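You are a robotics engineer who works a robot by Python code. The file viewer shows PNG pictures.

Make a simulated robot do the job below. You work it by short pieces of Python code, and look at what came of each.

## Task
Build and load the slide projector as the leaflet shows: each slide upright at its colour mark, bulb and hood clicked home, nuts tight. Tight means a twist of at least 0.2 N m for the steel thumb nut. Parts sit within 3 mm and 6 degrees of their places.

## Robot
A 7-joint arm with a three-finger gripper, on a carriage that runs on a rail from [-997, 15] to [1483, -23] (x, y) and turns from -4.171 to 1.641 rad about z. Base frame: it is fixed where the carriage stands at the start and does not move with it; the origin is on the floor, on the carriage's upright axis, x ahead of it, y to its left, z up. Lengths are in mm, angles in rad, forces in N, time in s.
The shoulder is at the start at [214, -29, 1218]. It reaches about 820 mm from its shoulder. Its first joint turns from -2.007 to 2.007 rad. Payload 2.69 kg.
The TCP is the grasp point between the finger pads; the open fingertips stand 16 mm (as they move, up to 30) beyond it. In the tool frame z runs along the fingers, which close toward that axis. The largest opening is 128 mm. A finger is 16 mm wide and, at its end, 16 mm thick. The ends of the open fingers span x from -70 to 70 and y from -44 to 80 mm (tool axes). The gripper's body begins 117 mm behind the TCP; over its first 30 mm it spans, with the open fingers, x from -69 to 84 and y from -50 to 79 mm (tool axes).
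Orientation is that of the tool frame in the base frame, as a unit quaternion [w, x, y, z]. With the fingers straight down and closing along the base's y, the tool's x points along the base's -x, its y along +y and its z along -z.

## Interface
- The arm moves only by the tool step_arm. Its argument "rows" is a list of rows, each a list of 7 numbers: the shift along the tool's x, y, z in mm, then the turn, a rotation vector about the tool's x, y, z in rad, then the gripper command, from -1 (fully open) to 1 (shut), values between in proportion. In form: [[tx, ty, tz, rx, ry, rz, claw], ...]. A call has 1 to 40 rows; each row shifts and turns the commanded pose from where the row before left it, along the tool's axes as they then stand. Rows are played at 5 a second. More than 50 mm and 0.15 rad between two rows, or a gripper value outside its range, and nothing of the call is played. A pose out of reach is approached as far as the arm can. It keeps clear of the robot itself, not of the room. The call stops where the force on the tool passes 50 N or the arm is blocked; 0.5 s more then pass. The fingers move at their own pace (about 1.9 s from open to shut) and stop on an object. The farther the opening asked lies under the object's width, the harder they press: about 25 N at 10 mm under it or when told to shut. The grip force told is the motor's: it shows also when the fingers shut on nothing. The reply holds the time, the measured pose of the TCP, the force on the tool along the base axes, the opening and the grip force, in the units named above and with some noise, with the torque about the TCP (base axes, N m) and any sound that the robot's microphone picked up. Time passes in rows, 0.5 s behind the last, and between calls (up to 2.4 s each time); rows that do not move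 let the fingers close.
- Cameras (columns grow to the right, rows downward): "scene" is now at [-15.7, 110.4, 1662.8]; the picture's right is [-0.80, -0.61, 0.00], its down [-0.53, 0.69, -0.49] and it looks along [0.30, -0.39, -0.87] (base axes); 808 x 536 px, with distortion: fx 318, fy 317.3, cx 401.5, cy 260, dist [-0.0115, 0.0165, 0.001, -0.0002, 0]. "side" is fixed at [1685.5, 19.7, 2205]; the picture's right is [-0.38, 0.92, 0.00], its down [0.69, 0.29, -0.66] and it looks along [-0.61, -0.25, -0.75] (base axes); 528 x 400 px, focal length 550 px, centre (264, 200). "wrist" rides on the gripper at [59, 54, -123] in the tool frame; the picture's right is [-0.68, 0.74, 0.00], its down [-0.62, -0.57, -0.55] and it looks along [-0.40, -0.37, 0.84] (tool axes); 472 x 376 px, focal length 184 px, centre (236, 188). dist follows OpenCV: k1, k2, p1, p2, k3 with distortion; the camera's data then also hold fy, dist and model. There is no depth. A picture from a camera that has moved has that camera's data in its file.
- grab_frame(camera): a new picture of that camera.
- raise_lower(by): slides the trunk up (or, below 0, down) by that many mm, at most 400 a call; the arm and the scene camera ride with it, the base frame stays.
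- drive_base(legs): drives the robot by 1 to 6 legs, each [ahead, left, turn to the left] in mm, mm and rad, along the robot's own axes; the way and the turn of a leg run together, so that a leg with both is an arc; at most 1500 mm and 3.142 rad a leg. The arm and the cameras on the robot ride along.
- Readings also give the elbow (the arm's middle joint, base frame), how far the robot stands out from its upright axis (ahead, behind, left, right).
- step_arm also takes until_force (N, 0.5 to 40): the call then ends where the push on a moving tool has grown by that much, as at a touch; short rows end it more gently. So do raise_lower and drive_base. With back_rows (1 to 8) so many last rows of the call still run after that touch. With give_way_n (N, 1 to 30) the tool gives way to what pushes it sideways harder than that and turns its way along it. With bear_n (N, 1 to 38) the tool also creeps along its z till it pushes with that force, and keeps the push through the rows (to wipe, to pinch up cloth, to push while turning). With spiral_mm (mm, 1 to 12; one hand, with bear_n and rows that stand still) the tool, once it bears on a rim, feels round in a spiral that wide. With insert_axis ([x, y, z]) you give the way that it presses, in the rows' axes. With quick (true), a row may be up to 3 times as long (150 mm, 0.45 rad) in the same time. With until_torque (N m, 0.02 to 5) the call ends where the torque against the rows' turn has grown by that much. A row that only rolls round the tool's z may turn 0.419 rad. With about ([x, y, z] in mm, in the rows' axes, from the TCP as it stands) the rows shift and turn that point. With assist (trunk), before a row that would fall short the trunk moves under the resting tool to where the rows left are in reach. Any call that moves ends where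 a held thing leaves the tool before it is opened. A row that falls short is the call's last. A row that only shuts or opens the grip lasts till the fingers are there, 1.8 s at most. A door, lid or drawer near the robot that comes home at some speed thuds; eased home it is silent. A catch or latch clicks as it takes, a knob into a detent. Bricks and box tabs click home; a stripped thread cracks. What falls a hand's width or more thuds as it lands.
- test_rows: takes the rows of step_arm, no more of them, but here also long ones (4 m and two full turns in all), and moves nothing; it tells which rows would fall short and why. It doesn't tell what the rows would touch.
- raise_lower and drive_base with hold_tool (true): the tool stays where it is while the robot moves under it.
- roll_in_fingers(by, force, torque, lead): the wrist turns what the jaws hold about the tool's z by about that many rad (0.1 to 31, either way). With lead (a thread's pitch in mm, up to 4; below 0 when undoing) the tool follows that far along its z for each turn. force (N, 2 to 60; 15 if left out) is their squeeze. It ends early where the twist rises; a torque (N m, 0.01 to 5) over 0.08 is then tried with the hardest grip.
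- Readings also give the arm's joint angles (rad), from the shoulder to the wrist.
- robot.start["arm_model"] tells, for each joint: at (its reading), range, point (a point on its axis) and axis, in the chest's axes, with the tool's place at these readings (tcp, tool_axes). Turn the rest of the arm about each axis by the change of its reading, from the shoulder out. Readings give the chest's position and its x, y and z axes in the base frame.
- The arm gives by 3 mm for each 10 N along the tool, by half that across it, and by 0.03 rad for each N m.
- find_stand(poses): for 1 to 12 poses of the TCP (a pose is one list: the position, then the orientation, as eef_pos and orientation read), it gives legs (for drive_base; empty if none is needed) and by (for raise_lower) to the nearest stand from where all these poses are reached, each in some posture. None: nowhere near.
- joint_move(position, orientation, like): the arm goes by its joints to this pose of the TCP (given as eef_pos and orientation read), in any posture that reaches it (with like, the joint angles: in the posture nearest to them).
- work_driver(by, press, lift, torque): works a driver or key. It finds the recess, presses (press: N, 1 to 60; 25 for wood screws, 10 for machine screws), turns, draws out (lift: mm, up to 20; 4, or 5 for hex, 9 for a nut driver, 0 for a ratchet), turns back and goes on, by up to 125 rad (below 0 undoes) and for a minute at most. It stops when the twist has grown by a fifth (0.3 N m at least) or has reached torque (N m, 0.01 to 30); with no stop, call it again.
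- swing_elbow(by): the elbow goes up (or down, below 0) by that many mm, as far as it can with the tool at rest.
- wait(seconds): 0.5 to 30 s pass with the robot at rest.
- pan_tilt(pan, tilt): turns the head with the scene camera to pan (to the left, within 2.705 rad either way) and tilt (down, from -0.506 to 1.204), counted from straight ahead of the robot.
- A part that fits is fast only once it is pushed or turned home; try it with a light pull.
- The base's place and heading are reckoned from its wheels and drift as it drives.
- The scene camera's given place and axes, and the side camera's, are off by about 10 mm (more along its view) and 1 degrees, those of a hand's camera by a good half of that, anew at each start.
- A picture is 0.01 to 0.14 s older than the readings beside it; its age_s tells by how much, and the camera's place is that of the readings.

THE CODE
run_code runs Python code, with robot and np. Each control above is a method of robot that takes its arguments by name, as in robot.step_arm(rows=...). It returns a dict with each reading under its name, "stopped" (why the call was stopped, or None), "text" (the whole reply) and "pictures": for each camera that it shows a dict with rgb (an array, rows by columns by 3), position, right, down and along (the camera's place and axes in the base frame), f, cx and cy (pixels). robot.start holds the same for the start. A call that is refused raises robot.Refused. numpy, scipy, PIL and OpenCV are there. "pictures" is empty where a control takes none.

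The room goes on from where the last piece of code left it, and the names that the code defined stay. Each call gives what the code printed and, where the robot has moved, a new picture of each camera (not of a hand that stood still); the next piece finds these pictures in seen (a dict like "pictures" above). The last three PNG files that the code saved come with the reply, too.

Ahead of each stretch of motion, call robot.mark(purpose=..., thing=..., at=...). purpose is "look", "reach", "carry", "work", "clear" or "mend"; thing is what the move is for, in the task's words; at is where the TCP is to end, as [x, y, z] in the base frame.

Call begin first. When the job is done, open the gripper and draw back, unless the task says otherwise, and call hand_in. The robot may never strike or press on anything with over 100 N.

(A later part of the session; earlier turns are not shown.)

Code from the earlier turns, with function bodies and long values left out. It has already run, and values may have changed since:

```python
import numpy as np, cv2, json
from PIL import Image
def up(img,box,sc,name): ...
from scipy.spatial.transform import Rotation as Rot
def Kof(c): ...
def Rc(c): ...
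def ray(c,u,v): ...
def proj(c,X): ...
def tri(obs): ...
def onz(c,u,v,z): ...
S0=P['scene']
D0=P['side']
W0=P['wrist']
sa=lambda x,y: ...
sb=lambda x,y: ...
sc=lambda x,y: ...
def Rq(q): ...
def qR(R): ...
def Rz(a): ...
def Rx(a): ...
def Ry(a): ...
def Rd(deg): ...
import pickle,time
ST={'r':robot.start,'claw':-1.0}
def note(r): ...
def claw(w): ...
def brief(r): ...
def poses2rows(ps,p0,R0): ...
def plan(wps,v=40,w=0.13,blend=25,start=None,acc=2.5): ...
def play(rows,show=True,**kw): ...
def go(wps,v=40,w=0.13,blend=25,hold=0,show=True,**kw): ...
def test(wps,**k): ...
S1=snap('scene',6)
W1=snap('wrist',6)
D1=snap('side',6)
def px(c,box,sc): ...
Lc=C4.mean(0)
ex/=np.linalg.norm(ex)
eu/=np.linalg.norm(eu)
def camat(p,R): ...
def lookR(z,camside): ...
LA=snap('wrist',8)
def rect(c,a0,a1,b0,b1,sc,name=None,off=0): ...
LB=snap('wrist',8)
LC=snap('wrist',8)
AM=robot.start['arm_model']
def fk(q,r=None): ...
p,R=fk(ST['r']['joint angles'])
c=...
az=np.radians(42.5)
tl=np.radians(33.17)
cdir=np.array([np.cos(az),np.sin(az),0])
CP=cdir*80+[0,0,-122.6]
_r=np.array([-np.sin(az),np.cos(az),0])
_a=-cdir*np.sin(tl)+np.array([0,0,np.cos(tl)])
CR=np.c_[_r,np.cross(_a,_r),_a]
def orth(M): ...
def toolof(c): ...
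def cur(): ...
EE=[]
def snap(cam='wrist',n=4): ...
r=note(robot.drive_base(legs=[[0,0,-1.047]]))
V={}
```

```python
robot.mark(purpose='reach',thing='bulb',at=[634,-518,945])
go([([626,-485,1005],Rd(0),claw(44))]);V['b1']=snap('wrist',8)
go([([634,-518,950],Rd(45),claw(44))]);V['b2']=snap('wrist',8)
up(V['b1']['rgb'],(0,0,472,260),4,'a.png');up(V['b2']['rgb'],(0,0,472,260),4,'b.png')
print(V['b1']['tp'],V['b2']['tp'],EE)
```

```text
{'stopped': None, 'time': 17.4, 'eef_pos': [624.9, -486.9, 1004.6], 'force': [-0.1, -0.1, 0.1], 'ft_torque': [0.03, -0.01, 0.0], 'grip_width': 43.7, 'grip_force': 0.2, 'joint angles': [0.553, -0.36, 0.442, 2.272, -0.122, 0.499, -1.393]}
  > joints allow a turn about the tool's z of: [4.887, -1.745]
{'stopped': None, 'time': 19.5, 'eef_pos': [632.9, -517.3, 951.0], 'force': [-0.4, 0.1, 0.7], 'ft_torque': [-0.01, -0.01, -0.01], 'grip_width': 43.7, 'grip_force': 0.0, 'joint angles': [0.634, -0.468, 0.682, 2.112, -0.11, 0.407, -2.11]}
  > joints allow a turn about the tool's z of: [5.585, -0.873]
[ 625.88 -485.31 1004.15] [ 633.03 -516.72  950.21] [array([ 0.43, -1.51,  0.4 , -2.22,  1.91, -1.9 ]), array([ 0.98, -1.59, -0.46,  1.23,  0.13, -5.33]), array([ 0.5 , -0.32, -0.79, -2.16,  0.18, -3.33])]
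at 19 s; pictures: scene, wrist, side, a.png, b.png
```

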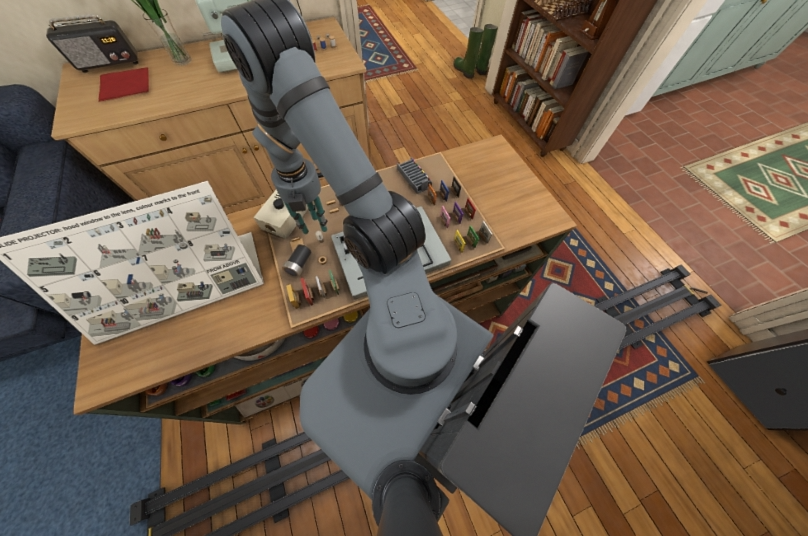

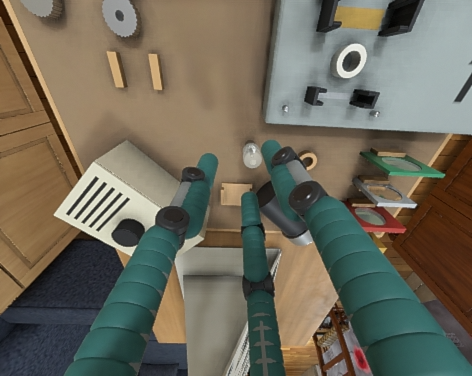

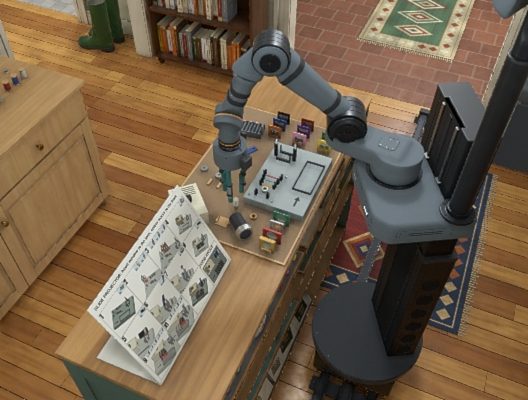

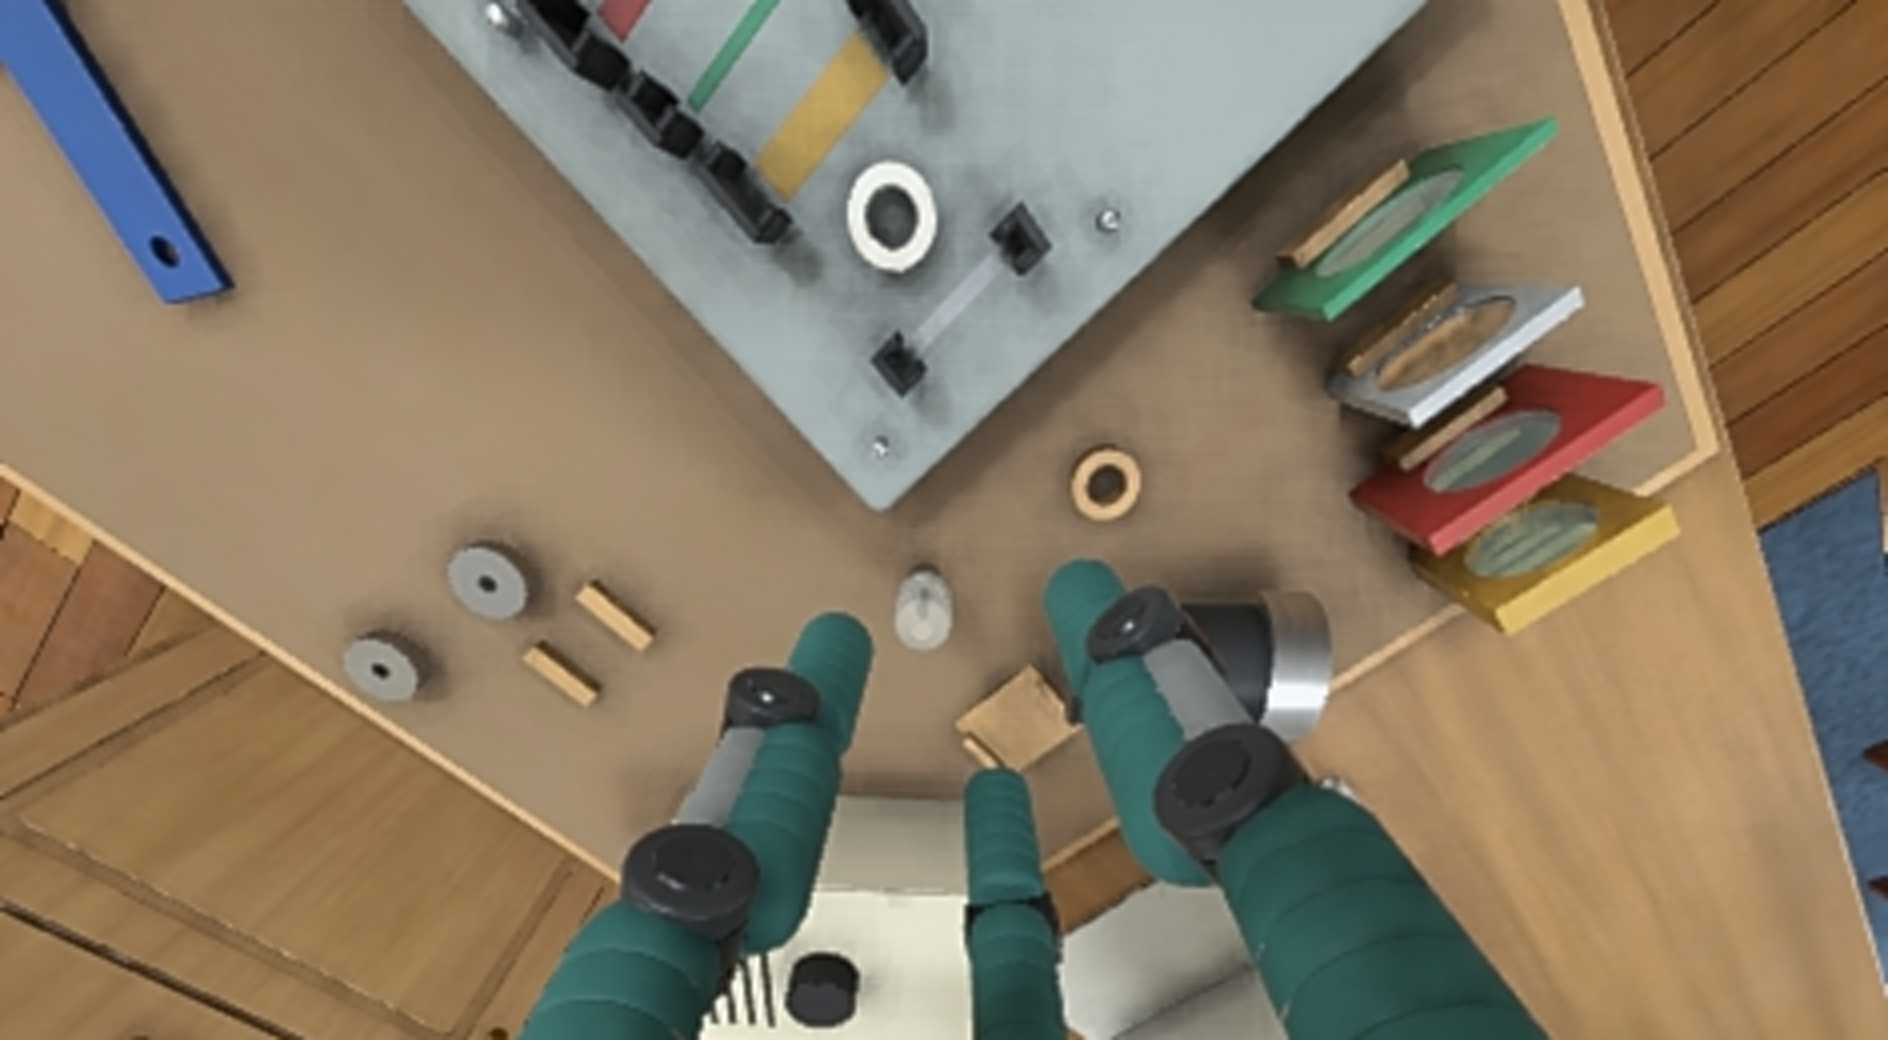

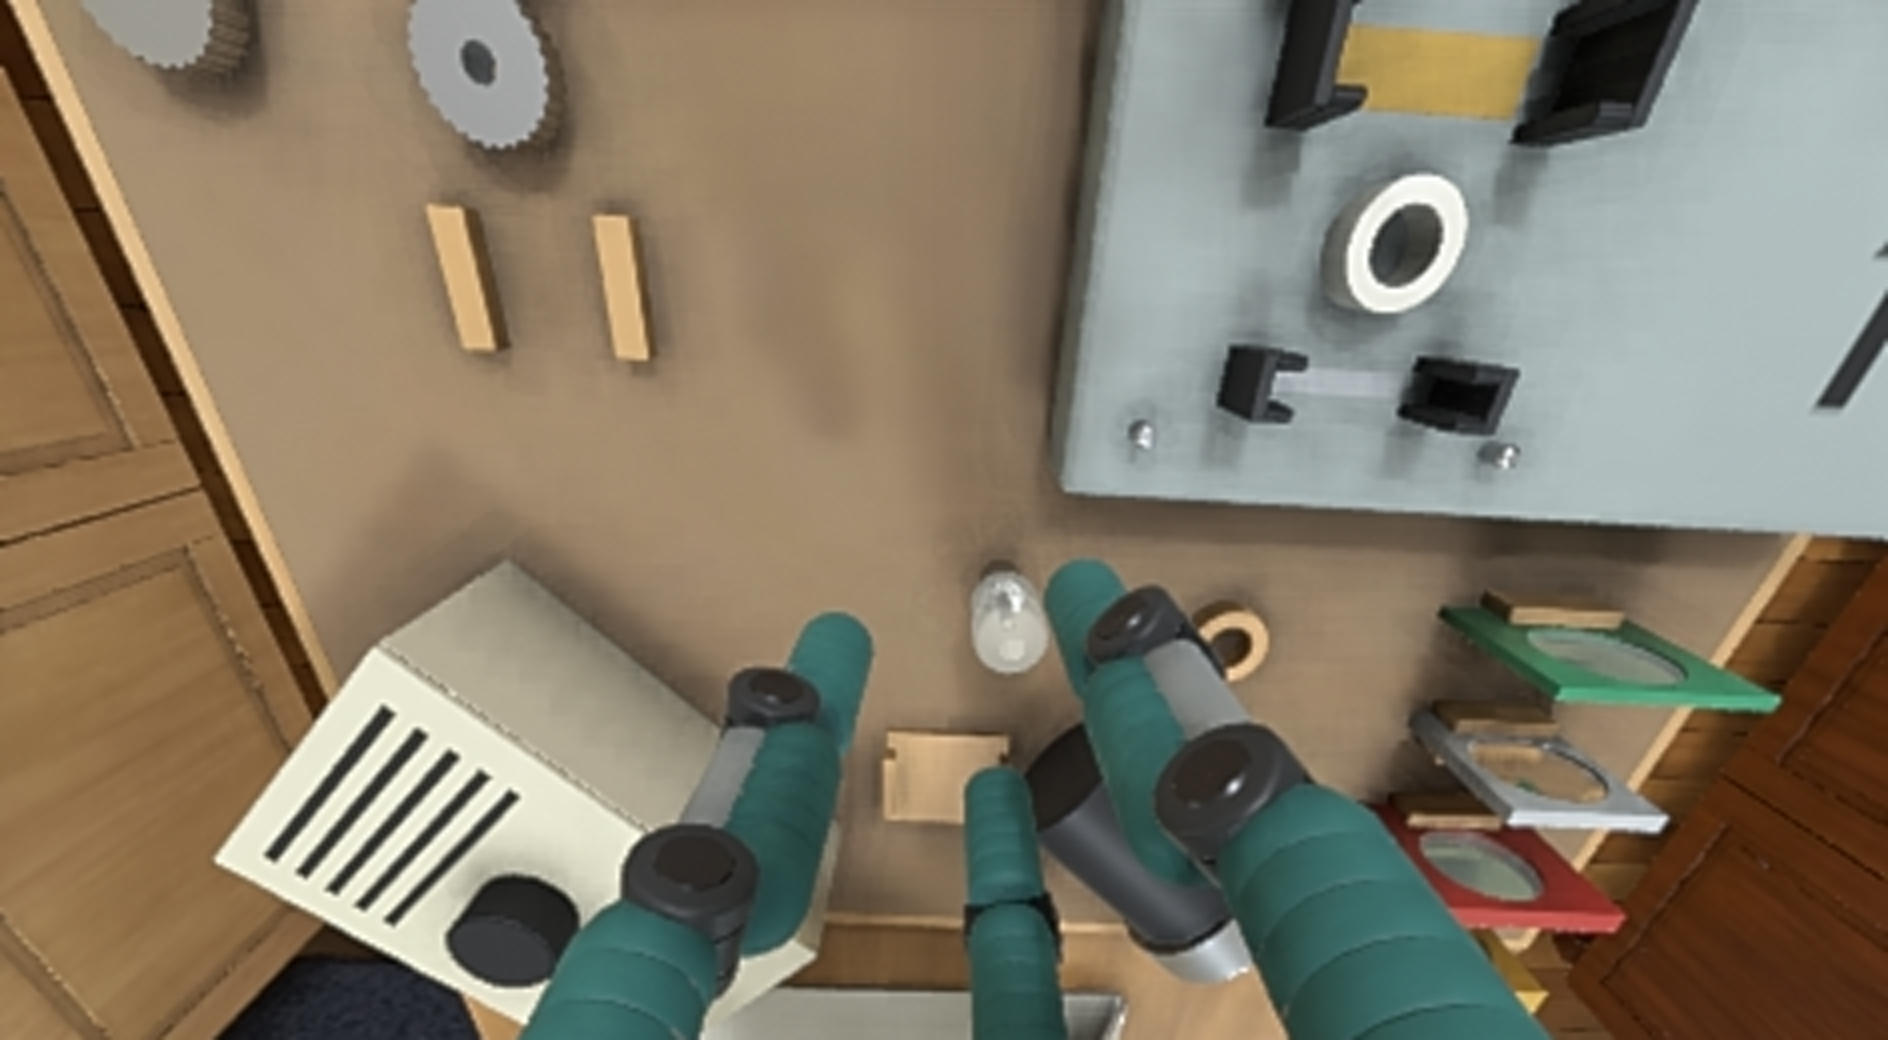

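```python
from scipy.optimize import least_squares
from scipy.sparse import lil_matrix
CAL=np.zeros(9)  # rot(3, camera axes), pos(3, tool axes), df, dcx, dcy
def cal(c,K=None):
    K=CAL if K is None else K
    if 'tR' not in c: return c
    M=c['tR']@CR@Rot.from_rotvec(K[:3]).as_matrix()
    d=dict(c);d.update(position=c['tp']+c['tR']@(CP+K[3:6]),right=M[:,0],down=M[:,1],along=M[:,2],f=184.3+K[6],cx=235.5+K[7],cy=187.5+K[8]);return d
for c in(W0,W1,LA,LB,LC): c['tp'],c['tR']=toolof(c)
V.update(W1=W1,LA=LA,LB=LB,LC=LC)
u4=lambda x,y:((x+.5)/4-.5,(y+.5)/4-.5)
MAN={'socket':dict(o1=(814,545),b1=(892,216),b2=(1406,243)),'ring':dict(o1=(1049,517),b1=(1106,484)),
'pinFL':dict(o1=(904,435),b1=(1108,218),b2=(1505,455)),'pinBL':dict(o1=(906,635),b1=(880,447),b2=(1142,435)),
'cBL':dict(o1=(942,659),b1=(880,512),b2=(1063,490)),'nut2':dict(b1=(487,583),b2=(479,63)),
'knob':dict(o1=(1160,943),b1=(822,998),b2=(508,940)),'hole':dict(o1=(605,814),b1=(165,250)),'board':dict(o1=(1483,15),b1=(1717,450)),
'greenF':dict(o1=(1067,158),b1=(1560,130),b2=(1776,709)),'greenB':dict(o1=(1052,361),b1=(1328,320),b2=(1560,699)),
'mirF':dict(o1=(1191,184),b1=(1584,304),b2=(1663,831)),'mirB':dict(o1=(1169,344),b1=(1416,426),b2=(1511,827)),
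'redF':dict(o1=(1324,147),b1=(1664,402),b2=(1621,932)),
'd1':dict(o1=(904,819),b1=(641,650),b2=(617,359)),'d2':dict(o1=(904,868),b1=(586,706),b2=(469,350)),
'arrow':dict(o1=(859,215),b2=(1815,407))}
OBS=[{k:u4(*v) for k,v in o.items()} for o in MAN.values()]
def BA(OBS,free,K0,loss='soft_l1',fs=0.3,prior=None):
    X0=np.array([tri([(cal(V[k],K0),*uv) for k,uv in o.items()])[0] for o in OBS])
    keys=sorted({k for o in OBS for k in o})
    idx={k:np.array([i for i,o in enumerate(OBS) if k in o]) for k in keys};uv={k:np.array([OBS[i][k] for i in idx[k]]) for k in keys}
    nf=len(free);sg=np.array([.02,.02,.02,8,8,8,3,1,1])
    def res(x):
        K=K0.copy();K[free]=x[:nf];X=x[nf:].reshape(-1,3)
        return np.r_[np.concatenate([(proj(cal(V[k],K),X[idx[k]])-uv[k]).ravel() for k in keys]),0.2*x[:nf]/sg[free]]
    ii=np.concatenate([idx[k] for k in keys]);Sp=lil_matrix((2*len(ii)+nf,nf+3*len(OBS)),dtype=int);Sp[:,:nf]=1
    for j,i in enumerate(ii): Sp[2*j:2*j+2,nf+3*i:nf+3*i+3]=1
    o=least_squares(res,np.r_[K0[free],X0.ravel()],loss=loss,f_scale=fs,x_scale='jac',jac_sparsity=Sp,tr_options=dict(atol=1e-12,btol=1e-12),max_nfev=200)
    K=K0.copy();K[free]=o.x[:nf];r=o.fun[:-nf];J=o.jac.toarray();sd=np.sqrt(np.diag(np.linalg.pinv(J.T@J))[:nf])*1.48*np.median(abs(r))*1.5
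    print('K',np.r_[K[:3]*1000,K[3:]],'sd',sd*np.array([1000,1000,1000,1,1,1,1,1,1])[free],'med',np.median(abs(r)).round(3),'n',len(OBS))
    e=np.zeros(len(OBS));np.maximum.at(e,ii,np.linalg.norm(r.reshape(-1,2),axis=1))
    return K,o.x[nf:].reshape(-1,3),e
K,X,e=BA(OBS,[0,1,2,3,4,6],np.zeros(9))
K,X,e=BA(OBS,[0,1,2,3,4],np.zeros(9))
for n,x,ee in zip(MAN,X,e):print(n,x,round(ee,2))
```

```text
K [  5.12   8.2  -20.28  -0.81 -10.2    0.     6.28   0.     0.  ] sd [2.99 4.49 5.38 0.87 1.14 0.78] med 0.108 n 17
K [  7.18 -11.21   1.88  -3.71  -7.54   0.     0.     0.     0.  ] sd [3.67 5.65 7.34 1.16 1.62] med 0.157 n 17
socket [ 552.74 -440.75  911.03] 0.66
ring [ 646.88 -439.91  878.57] 0.34
pinFL [ 588.74 -402.51  904.75] 1.01
pinBL [ 587.36 -481.1   905.78] 0.84
cBL [ 600.81 -495.39  899.14] 0.6
nut2 [ 528.89 -615.18  881.15] 1.71
knob [ 706.31 -629.71  941.83] 0.48
hole [ 421.45 -590.13  886.45] 0.04
board [ 778.35 -285.65  867.14] 0.02
greenF [ 640.34 -324.66  920.24] 0.67
greenB [ 638.92 -377.85  921.18] 0.52
mirF [ 677.12 -331.86  921.09] 0.62
mirB [ 675.91 -373.01  921.99] 0.98
redF [ 713.53 -323.95  921.04] 0.99
d1 [ 578.98 -598.28  882.52] 0.75
d2 [ 577.88 -628.94  887.38] 0.49
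arrow [ 578.04 -336.61  899.19] 0.99
at 19 s; pictures: none, as the robot has not moved
```

```python
def gray(c):
    if 'g' not in c: c['g']=cv2.cvtColor(c['rgb'],cv2.COLOR_RGB2GRAY).astype(np.float32)
    return c['g']
def samp(c,X,K=None,img=None,interp=cv2.INTER_CUBIC):
    cc=cal(c,K);uv=proj(cc,X.reshape(-1,3)).reshape(X.shape[:-1]+(2,)).astype(np.float32)
    return cv2.remap(c['rgb'] if img is None else img,uv[...,0],uv[...,1],interp,borderMode=cv2.BORDER_CONSTANT)
def fmask(c):
    # fingers: everything near the teal parts in the lower middle
    h=cv2.cvtColor(c['rgb'],cv2.COLOR_RGB2HSV)
    m=((h[...,0]>76)&(h[...,0]<100)&(h[...,1]>95)).astype(np.uint8)
    n,lab,st,_=cv2.connectedComponentsWithStats(m);m=np.isin(lab,[i for i in range(1,n) if st[i,4]>250]).astype(np.uint8)
    return cv2.dilate(m,np.ones((25,25),np.uint8))>0
def lk(A,B,it=15):
    # shift of B against A with gain and offset (colour); returns shift, ncc, min eigenvalue
    d=np.zeros(2);h,w=A.shape[:2];m=6;yy,xx=np.mgrid[0:h,0:w].astype(np.float32)
    W=np.exp(-((xx-w//2)**2+(yy-h//2)**2)/(2*(w/5.)**2))[m:-m,m:-m].ravel()**.5
    a=A[m:-m,m:-m].ravel()
    for _ in range(it):
        Bs=cv2.remap(B,xx+np.float32(d[0]),yy+np.float32(d[1]),cv2.INTER_CUBIC,borderMode=cv2.BORDER_REPLICATE)
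        gy,gx=np.gradient(Bs);b=Bs[m:-m,m:-m].ravel()
        J=np.c_[gx[m:-m,m:-m].ravel(),gy[m:-m,m:-m].ravel(),-a,-np.ones_like(a)]*W[:,None]
        s=np.linalg.lstsq(J,-b*W,rcond=None)[0];d+=s[:2]
        if abs(d).max()>m: return None
        if abs(s[:2]).max()<.01:break
    w2=W*W/(W*W).sum();a0=a-a@w2;b0=b-b@w2;ncc=(a0*b0)@w2/np.sqrt((a0*a0)@w2*((b0*b0)@w2))
    ev=np.linalg.eigvalsh(J[:,:2].T@J[:,:2]);return d,ncc,ev[0]/ev[1]
def automatch(keys,K,e1,e2,o,hs,nmax=250,thr=.96):
    nrm=np.cross(e1,e2);out=[];MS={k:fmask(V[k]) for k in keys};N=16
    g=np.arange(-N,N+1)
    for ref in keys:
        c=V[ref];cc=cal(c,K);pts=cv2.goodFeaturesToTrack(gray(c),nmax,.004,7,mask=(~MS[ref]).astype(np.uint8),blockSize=5)[:,0]
        for u,v in pts:
            oo,d=ray(cc,u,v)
            if abs(d@nrm)<.35: continue
            ts=(hs+(o-oo)@nrm)/(d@nrm)
            if (ts<=0).any(): continue
            Xs=oo+ts[:,None]*d;Xm=Xs[len(Xs)//2]
            ob={ref:(u,v)};Xb=[]
            for k in keys:
                if k==ref: continue
                ck=cal(V[k],K);step=.55*max(np.linalg.norm(Xm-oo),np.linalg.norm(Xm-ck['position']))/184
                G=g[None,:,None]*e1*step+g[:,None,None]*e2*step
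                uvk=proj(ck,Xs);ok=(uvk[:,0]>8)&(uvk[:,0]<464)&(uvk[:,1]>8)&(uvk[:,1]<368)&((Xs-ck['position'])@ck['along']>30)
                best=None
                for X,q in zip(Xs[ok],uvk[ok]):
                    if MS[k][int(q[1]),int(q[0])]: continue
                    A=samp(c,X+G,K,gray(c));B=samp(V[k],X+G,K,gray(V[k]))
                    s=cv2.matchTemplate(B,A[6:-6,6:-6],cv2.TM_CCOEFF_NORMED)[3:-3,3:-3];j=np.unravel_index(s.argmax(),s.shape)
                    sc_=s.max()-.003*np.hypot(j[0]-3,j[1]-3)
                    if best is None or sc_>best[0]: best=(sc_,X,A,B)
                if best is None or best[0]<.8 or not(8<u<464 and 8<v<368): continue
                _,X,A,B=best;r=lk(cv2.GaussianBlur(A,(0,0),1.2),cv2.GaussianBlur(B,(0,0),1.2))
                if r is None or r[1]<thr or r[2]<.2: continue
                ob[k]=tuple(proj(ck,X+(r[0][0]*e1+r[0][1]*e2)*step)[0])
            if len(ob)>1: out.append(ob)
    return out
t0=time.time()
OL=automatch(['LA','LB','LC'],np.zeros(9),ex,eu,Lc,np.arange(-16,17,2.),120);print(len(OL),time.time()-t0)
K1,X,e=BA(OL,[0,1,2,6],np.zeros(9))
OL=[o for o,ee in zip(OL,e) if ee<.6]
K1,X,e=BA(OL,[0,1,2,6],K1)
K1,X,e=BA(OL,[0,1,2],np.zeros(9))
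```

```text
102 5.386992692947388
K [-121.27  355.81  165.16    0.      0.      0.     58.04    0.      0.  ] sd [8.3  8.91 2.87 4.91] med 0.063 n 102
K [-82.7  403.57 177.76   0.     0.     0.    34.36   0.     0.  ] sd [4.7  6.08 1.89 2.68] med 0.043 n 88
K [-21.6  484.72 195.41   0.     0.     0.     0.     0.     0.  ] sd [0.3  4.3  1.76] med 0.05 n 88
at 19 s; pictures: none, as the robot has not moved
```

```python
K2,X,e=BA(OL+OBS*3,[0,1,2,3,4],K1)
for n,x,ee in zip(MAN,X[len(OL):],e[len(OL):]):print(n,x,round(ee,2))
E1,E2=np.array([1.,0,0]),np.array([0,1.,0])
t0=time.time()
OB=automatch(['o1','b1','b2'],K2,E1,E2,np.zeros(3),np.arange(840,950,3.),150,.95);print(len(OB),time.time()-t0)
K3,X,e=BA(OL+OB,[0,1,2,3,4],K2)
OB=[o for o,ee in zip(OB,e[len(OL):]) if ee<.7]
K3,X,e=BA(OL+OB,[0,1,2,3,4],K3)
K4,X4,e4=BA(OL+OB,[0,1,2,3,4,6],K3)
K5,X5,e5=BA(OB,[0,1,2,3,4],K3)
```

```text
K [-12.09 -18.99  -1.79   0.7   -2.95   0.     0.     0.     0.  ] sd [0.94 1.81 0.94 0.41 0.52] med 0.137 n 139
socket [ 549.76 -440.58  907.92] 0.74
ring [ 644.81 -440.19  878.25] 0.26
pinFL [ 586.37 -402.15  902.36] 1.11
pinBL [ 584.83 -481.65  903.57] 0.93
cBL [ 598.6  -496.2   896.92] 0.86
nut2 [ 526.77 -614.51  885.33] 1.91
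knob [ 706.24 -633.51  942.1 ] 0.71
hole [ 430.08 -578.12  906.49] 1.27
board [ 775.47 -286.35  866.21] 0.41
greenF [ 637.92 -324.    918.75] 0.78
greenB [ 636.76 -376.99  919.5 ] 0.81
mirF [ 675.   -330.96  919.79] 0.7
mirB [ 674.03 -372.27  921.07] 1.04
redF [ 711.35 -323.14  921.16] 1.82
d1 [ 576.17 -598.93  885.34] 0.68
d2 [ 574.8  -628.35  892.02] 0.38
arrow [ 575.52 -335.8   896.19] 0.92
67 8.730082750320435
K [-12.8  -24.39  -4.19   0.75  -0.36   0.     0.     0.     0.  ] sd [0.68 1.02 0.61 0.3  0.29] med 0.099 n 155
K [-14.21 -26.72  -4.39   0.52   0.23   0.     0.     0.     0.  ] sd [0.55 1.06 0.56 0.34 0.26] med 0.091 n 136
K [-16.07 -25.82  -4.08   1.5    0.5    0.     1.07   0.     0.  ] sd [1.09 1.16 0.59 0.6  0.3  0.53] med 0.092 n 136
K [ -3.87 -16.37 -15.02  -1.86  -3.6    0.     0.     0.     0.  ] sd [2.18 2.68 4.58 0.64 0.6 ] med 0.061 n 48
at 19 s; pictures: none, as the robot has not moved
```

```python
c=snap('wrist',8);print(c['tp'],V['b2']['tp'],Rot.from_matrix(c['tR'].T@V['b2']['tR']).as_rotvec()*1000,c['age_s'],V['b2']['age_s'],toolof(seen['wrist'])[0])
for (x,y) in[(351,61),(120,16),(155,70),(400,165),(100,200),(210,165),(270,150)]:
    y=max(y,16);A=gray(c)[y-16:y+17,x-16:x+17];B=gray(V['b2'])[y-16:y+17,x-16:x+17];print((x,y),lk(A,B))
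a=robot.grab_frame(camera='wrist')['pictures']['wrist'];b=robot.grab_frame(camera='wrist')['pictures']['wrist'];print(np.std(a['rgb'].astype(float)-b['rgb']),a['age_s'],b['age_s'])
print({k:V[k]['age_s'] for k in V})
```

```text
[ 633.03 -516.72  950.21] [ 633.03 -516.72  950.21] [0. 0. 0.] 0.027 0.027 [ 633.03 -516.72  950.21]
(351, 61) (array([-0., -0.]), np.float32(0.99995816), np.float32(0.2971043))
(120, 16) (array([ 0.  , -0.01]), np.float32(0.999906), np.float32(0.42881054))
(155, 70) (array([-0.,  0.]), np.float32(0.99990314), np.float32(0.016293805))
(400, 165) (array([0., 0.]), np.float32(0.99943775), np.float32(0.18154876))
(100, 200) (array([-0.,  0.]), np.float32(0.99997294), np.float32(0.0032222045))
(210, 165) (array([0., 0.]), np.float32(0.99934244), np.float32(0.2668693))
(270, 150) (array([-0., -0.]), np.float32(0.999447), np.float32(0.42430556))
1.2073968293345794 0.027 0.027
{'o1': 0.019, 'b1': 0.036, 'b2': 0.027, 'W1': 0.049, 'LA': 0.049, 'LB': 0.043, 'LC': 0.021}
at 19 s; pictures: none, as the robot has not moved
```

```python
p,R=fk(ST['r']['joint angles']);print(p,V['b2']['tp'],Rot.from_matrix(R.T@V['b2']['tR']).as_rotvec()*1000)
for nm,K in(('K0',np.zeros(9)),('K3',K3),('K5',K5)):
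    print(nm)
    for n,o in zip(MAN,OBS):
        if n in('socket','cBL','pinFL','knob','greenF','ring'): print('  ',n,*tri([(cal(V[k],K),*uv) for k,uv in o.items()]))
    z=tri([(cal(V[k],K),*uv) for k,uv in OBS[4].items()])[0][2]
    c=cal(V['o1'],K);a=onz(c,*u4(942,659),z);b=onz(c,*u4(944,35),z);d=onz(c,*u4(297,655),z);print(a,b,d,np.linalg.norm(a-b),np.linalg.norm(a-d),(b-a)@(d-a)/np.linalg.norm(a-b)/np.linalg.norm(a-d))
im=[]
for k in('o1','b1','b2'):
    a=cv2.resize(V[k]['rgb'],None,fx=2,fy=2)
    for o in OB:
        if k in o: cv2.circle(a,(int(o[k][0]*2),int(o[k][1]*2)),4,(255,0,0),1)
    im.append(a[:560])
Image.fromarray(np.vstack(im)).save('a.png')
```

```text
[ 632.94 -518.07  951.71] [ 633.03 -516.72  950.21] [ 0.67 -0.94  1.07]
K0
   socket [ 551.27 -434.78  907.27] [[-4.3, -1.3], [-1.0, 2.2], [-3.6, 9.4]]
   ring [ 651.03 -433.43  874.18] [[-2.0, -1.4], [0.3, 3.2]]
   pinFL [ 587.82 -395.18  901.19] [[-4.6, -1.8], [-0.7, 2.3], [-3.6, 6.6]]
   cBL [ 601.6  -490.73  891.2 ] [[-3.5, -2.0], [-0.6, 1.6], [-2.1, 6.0]]
   knob [ 719.88 -639.72  926.3 ] [[-0.4, -1.3], [-0.2, 0.2], [-1.8, 1.6]]
   greenF [ 639.37 -316.51  919.56] [[-5.5, -2.8], [-1.3, 2.1], [-4.3, 5.5]]
[ 607.9 -494.8  891.2] [ 610.21 -286.97  891.2 ] [ 315.7  -490.28  891.2 ] 207.83540870364845 292.23941437662296 0.004337241723518557
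K3
   socket [ 548.76 -439.55  908.04] [[-0.3, -0.5], [-0.8, 0.9], [0.3, 0.7]]
   ring [ 644.67 -439.22  876.82] [[-0.2, -0.2], [0.0, 0.4]]
   pinFL [ 585.55 -400.68  901.  ] [[-0.6, -0.4], [-0.3, 1.0], [-0.0, 0.5]]
   cBL [ 597.71 -495.35  897.06] [[-0.5, -0.6], [-0.5, 0.8], [-0.1, 0.9]]
   knob [ 706.71 -634.    941.3 ] [[0.2, 0.4], [-0.1, -0.6], [0.2, 0.2]]
   greenF [ 638.08 -322.07  916.49] [[-1.1, -0.6], [-0.2, 0.4], [-1.0, 1.0]]
[ 598.65 -496.62  897.06] [ 603.2  -291.87  897.06] [ 302.83 -492.43  897.06] 204.79582209202422 295.8456635356105 -0.008055337659783661
K5
   socket [ 550.2  -441.15  909.68] [[-0.3, -0.3], [-0.4, 0.6], [0.1, 0.5]]
   ring [ 645.65 -439.6   876.33] [[-0.2, -0.2], [0.0, 0.4]]
   pinFL [ 586.08 -402.08  902.47] [[-0.6, -0.3], [-0.0, 0.8], [-0.2, 0.4]]
   cBL [ 599.47 -495.71  898.15] [[-0.6, -0.5], [-0.2, 0.6], [-0.2, 0.8]]
   knob [ 709.06 -631.06  941.36] [[0.2, 0.4], [0.0, -0.6], [0.0, 0.2]]
   greenF [ 637.33 -323.14  917.41] [[-1.0, -0.5], [-0.3, 0.2], [-1.0, 1.1]]
[ 600.48 -496.62  898.15] [ 602.01 -293.26  898.15] [ 308.1  -496.3   898.15] 203.36258645865112 292.38094758471243 -0.006449463679085178
at 19 s; pictures: a.png
```

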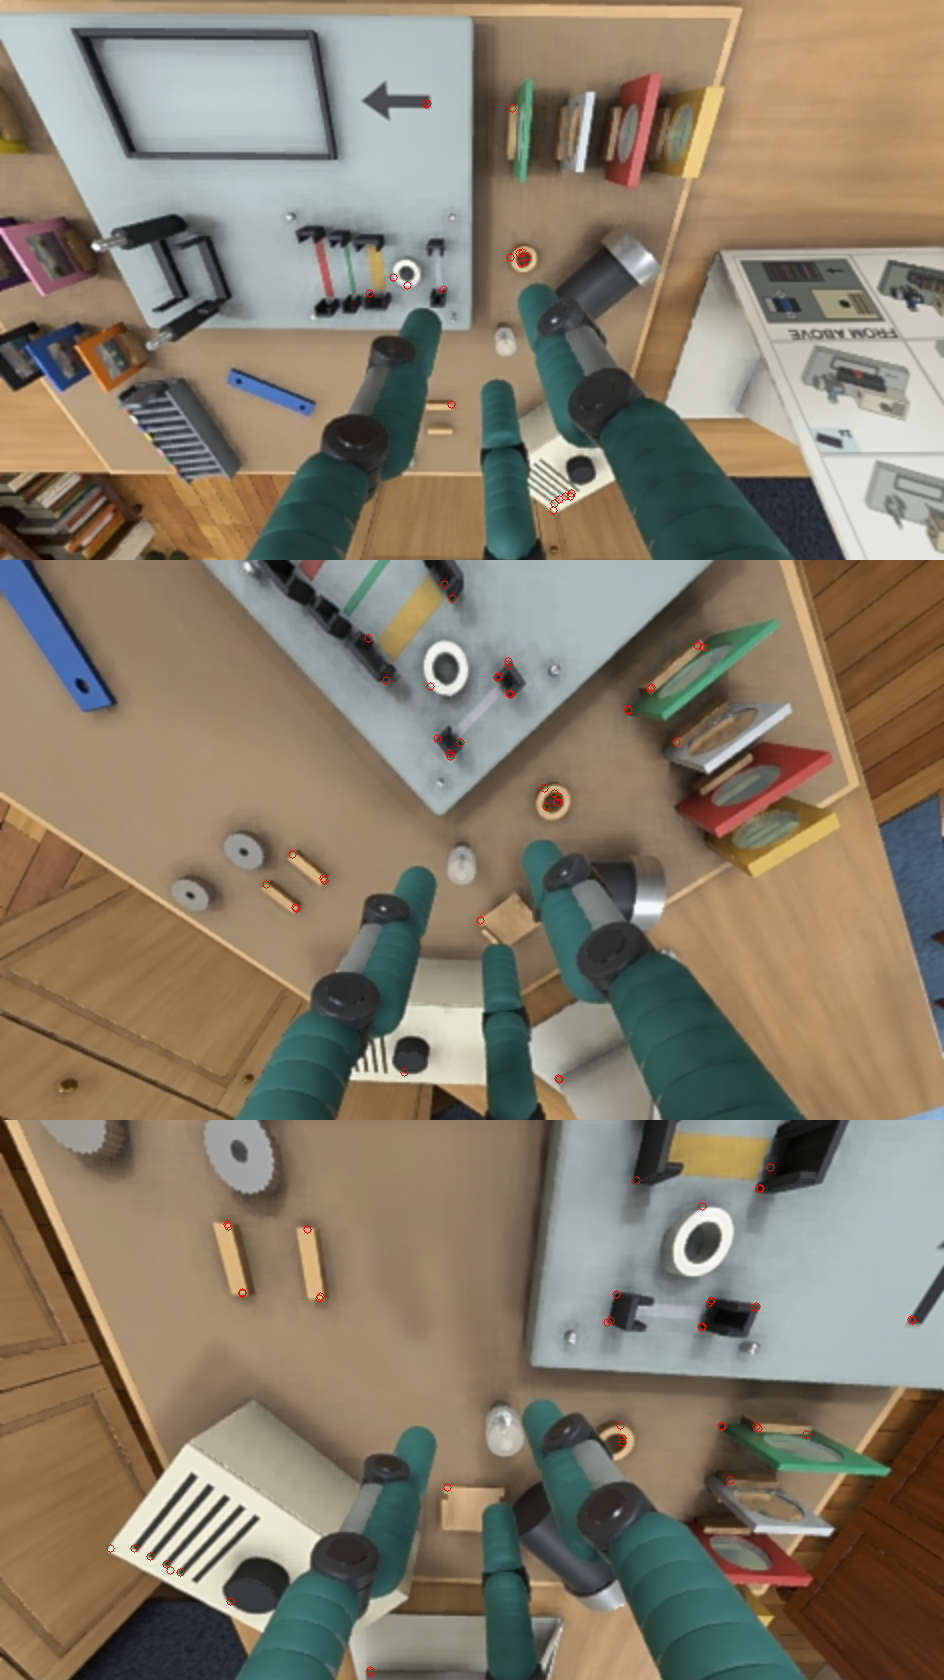

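```python
def zoom(c,box,sc,name=None,pts=None,grid=0):
    x0,y0,x1,y1=box
    im=cv2.resize(np.ascontiguousarray(c['rgb'][y0:y1,x0:x1]),None,fx=sc,fy=sc,interpolation=cv2.INTER_CUBIC)
    if pts is not None:
        for u,v in pts: cv2.circle(im,(int(round(((u-x0+.5)*sc-.5)*16)),int(round(((v-y0+.5)*sc-.5)*16))),20,(255,0,0),-1,cv2.LINE_AA,4)
    if name: Image.fromarray(im).save(name)
    return im
zoom(V['b2'],(150,125,340,295),7,'a.png');zoom(LB,(170,130,320,295),7,'b.png');zoom(V['b1'],(200,125,270,185),14,'c.png');
```

```text
at 19 s; pictures: a.png, b.png, c.png
```

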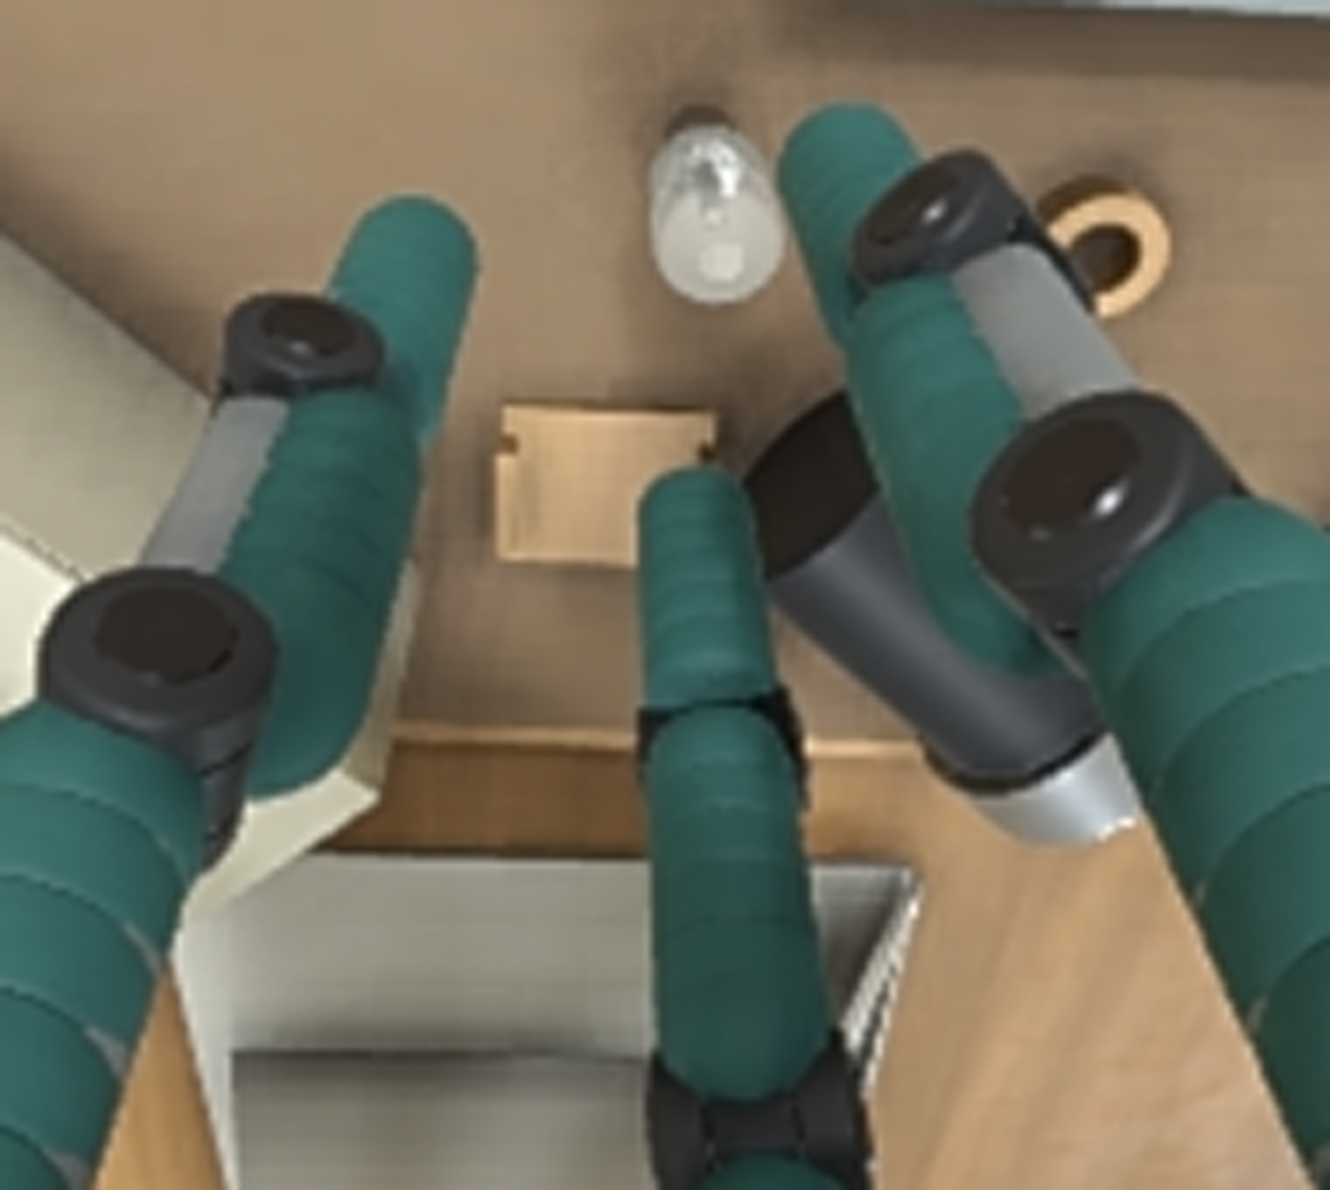

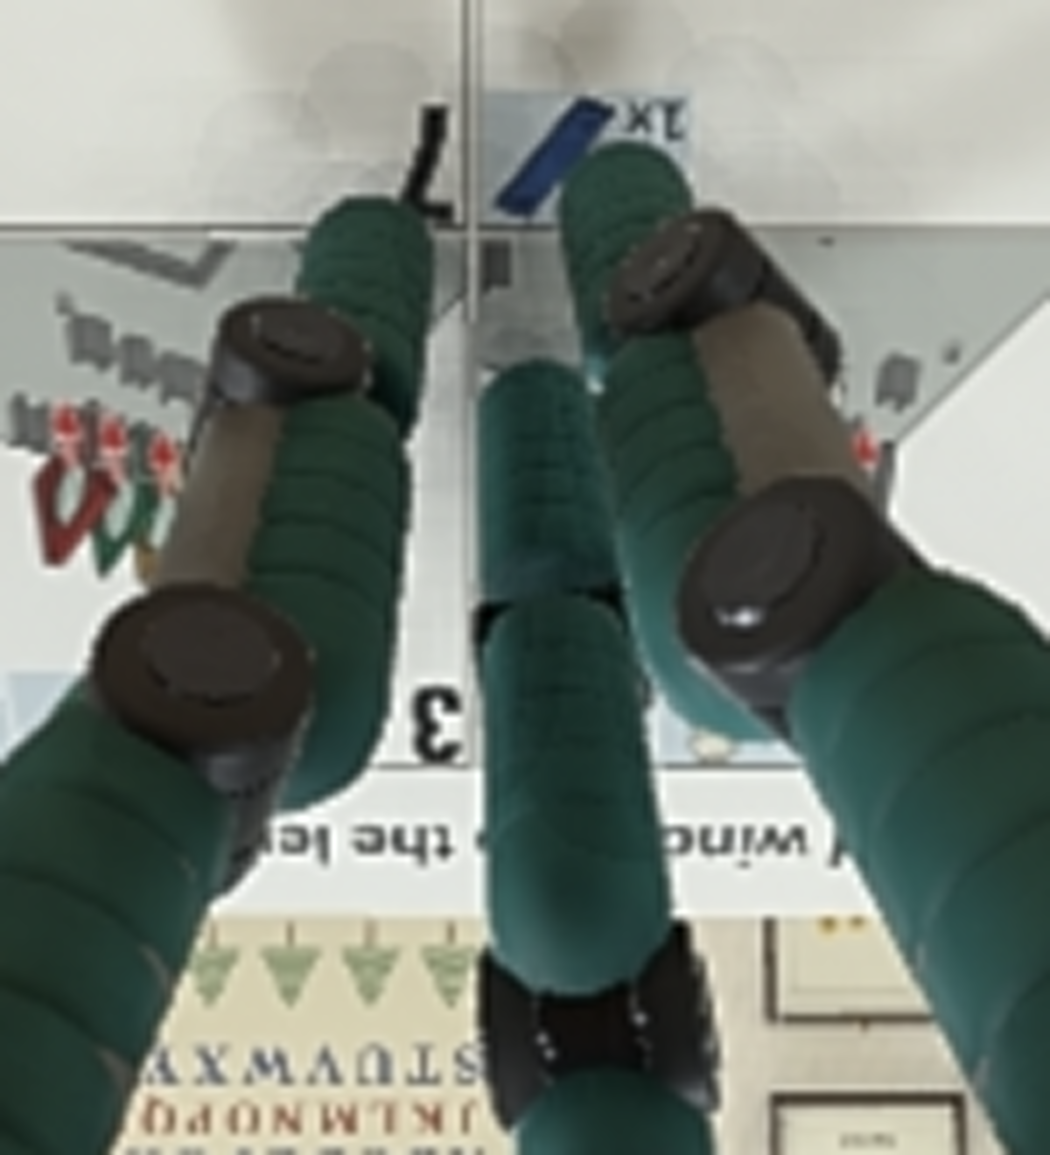

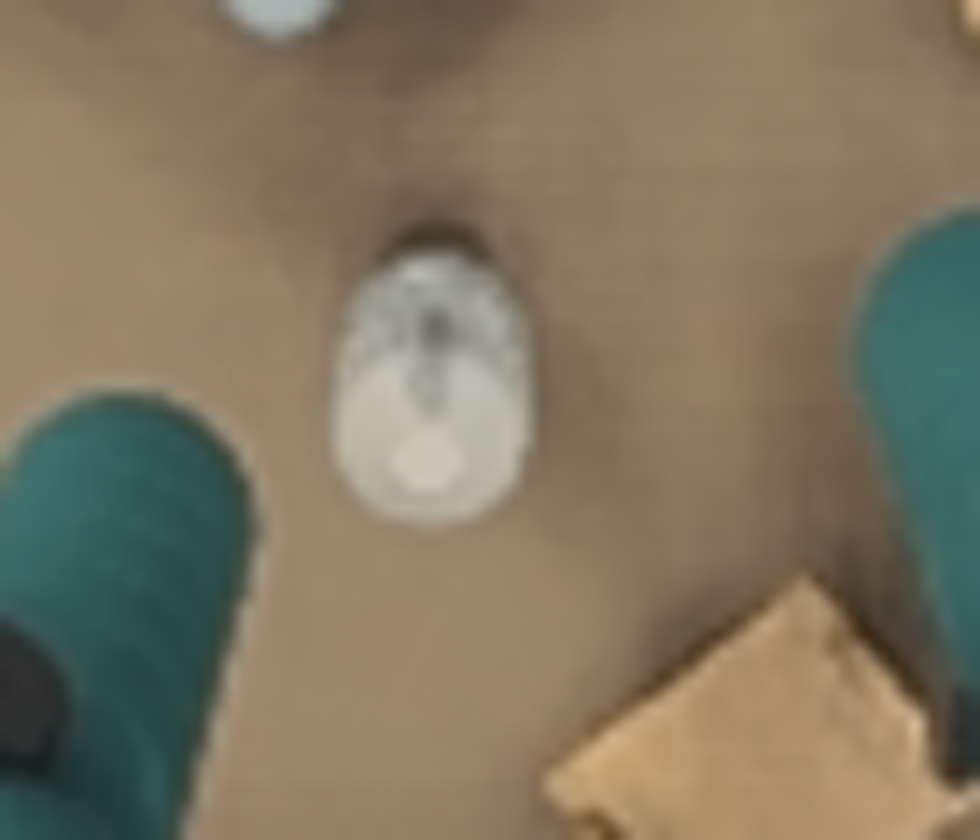

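```python
from scipy.ndimage import map_coordinates,gaussian_filter
def toolcam(K):
    return cal(dict(tp=np.zeros(3),tR=np.eye(3)),K)
FAZ=np.radians([90,-30,210])
def rays(cc,uv):
    d=np.c_[(uv[:,0]-cc['cx'])/cc['f'],(uv[:,1]-cc['cy'])/cc['f'],np.ones(len(uv))]@Rc(cc).T;return d/np.linalg.norm(d,axis=1)[:,None]
def capsdist(cc,uv,A,B):
    d=rays(cc,uv);a=A-cc['position'];e=B-A
    ap=a-d*(d@a)[:,None];ep=e-d*(d@e)[:,None];t=np.clip(-(ap*ep).sum(1)/(ep*ep).sum(1),0,1)
    return np.linalg.norm(ap+t[:,None]*ep,axis=1),t,np.linalg.norm(a+t[:,None]*e,axis=1)
def fseg(i,r,z,tl,L=40):
    u=np.array([np.cos(FAZ[i]),np.sin(FAZ[i]),0]);A=u*r+[0,0,z];return A,A+L*(u*np.sin(tl)-np.array([0,0,np.cos(tl)]))
from skimage import measure
```

```text
Traceback (most recent call last):
  File "code19", line 14, in <module>
    from skimage import measure
ModuleNotFoundError: No module named 'skimage'
at 19 s; pictures: none, as the robot has not moved
```

```python
def edge_along(img,P,N,rng=3.,sig=0.6,pol=0):
    """strongest colour edge along normals N from points P; returns offsets, strengths"""
    s=np.arange(-rng-1.5,rng+1.51,.125);Q=P[:,None,:]+s[None,:,None]*N[:,None,:]
    im=img.astype(np.float32)
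    if im.ndim==2: im=im[...,None]
    pr=np.stack([map_coordinates(im[...,k],[Q[...,1],Q[...,0]],order=3,mode='nearest') for k in range(im.shape[2])],-1)
    from scipy.ndimage import gaussian_filter1d
    g=gaussian_filter1d(pr,sig*8,axis=1,order=1)*8
    m=np.sqrt((g*g).sum(-1)) if pol==0 else pol*g.mean(-1)
    m[:,abs(s)>rng]=0;j=m.argmax(1);i=np.arange(len(P));j=np.clip(j,1,len(s)-2)
    a,b,c_=m[i,j-1],m[i,j],m[i,j+1];off=s[j]+.125*.5*(a-c_)/np.minimum(a-2*b+c_,-1e-6)
    return off,np.where(abs(s[j])>rng-.2,0,b)
def trace(c,poly,rng=1.8):
    poly=np.array(poly,float);d=np.r_[0,np.cumsum(np.linalg.norm(np.diff(poly,axis=0),axis=1))];t=np.arange(0,d[-1],1.)
    from scipy.interpolate import CubicSpline
    cs=CubicSpline(d,poly);Pt=cs(t);T=cs(t,1);T/=np.linalg.norm(T,axis=1)[:,None];N=np.c_[T[:,1],-T[:,0]]
    o,s=edge_along(c['rgb'],Pt,N,rng);return (Pt+o[:,None]*N)[s>12]
za=lambda L:[(150+(x+.5)/7-.5,125+(y+.5)/7-.5) for x,y in L]
zb=lambda L:[(170+(x+.5)/7-.5,130+(y+.5)/7-.5) for x,y in L]
f2a=za([(331,280),(355,228),(380,205),(415,197),(455,213),(477,260),(463,330),(440,410)])
f1a=za([(835,325),(805,250),(779,175),(795,128),(850,102),(895,120),(915,152)])
f3a=za([(643,690),(640,600),(640,520),(655,483),(697,466),(738,487),(757,540),(775,670)])
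f2b=zb([(296,285),(308,235),(330,207),(370,196),(415,213),(432,260),(424,340),(418,400)])
f1b=zb([(585,345),(570,270),(559,205),(578,160),(625,141),(672,162),(692,200)])
f3b=zb([(483,580),(480,500),(478,420),(492,380),(535,361),(570,370)])
SIL=[]
for c,w,L in((V['b2'],43.7,(f1a,f2a,f3a)),(V['b1'],43.7,(f1a,f2a,f3a)),(LA,19.7,(f1b,f2b,f3b)),(LB,19.7,(f1b,f2b,f3b))):
    for i in range(3): SIL.append((w,i,trace(c,L[i])))
zoom(W1,(110,130,175,190),14,'a.png');zoom(W1,(300,90,370,160),14,'b.png');zoom(W1,(235,225,285,285),14,'c.png');
```

```text
at 19 s; pictures: a.png, b.png, c.png
```

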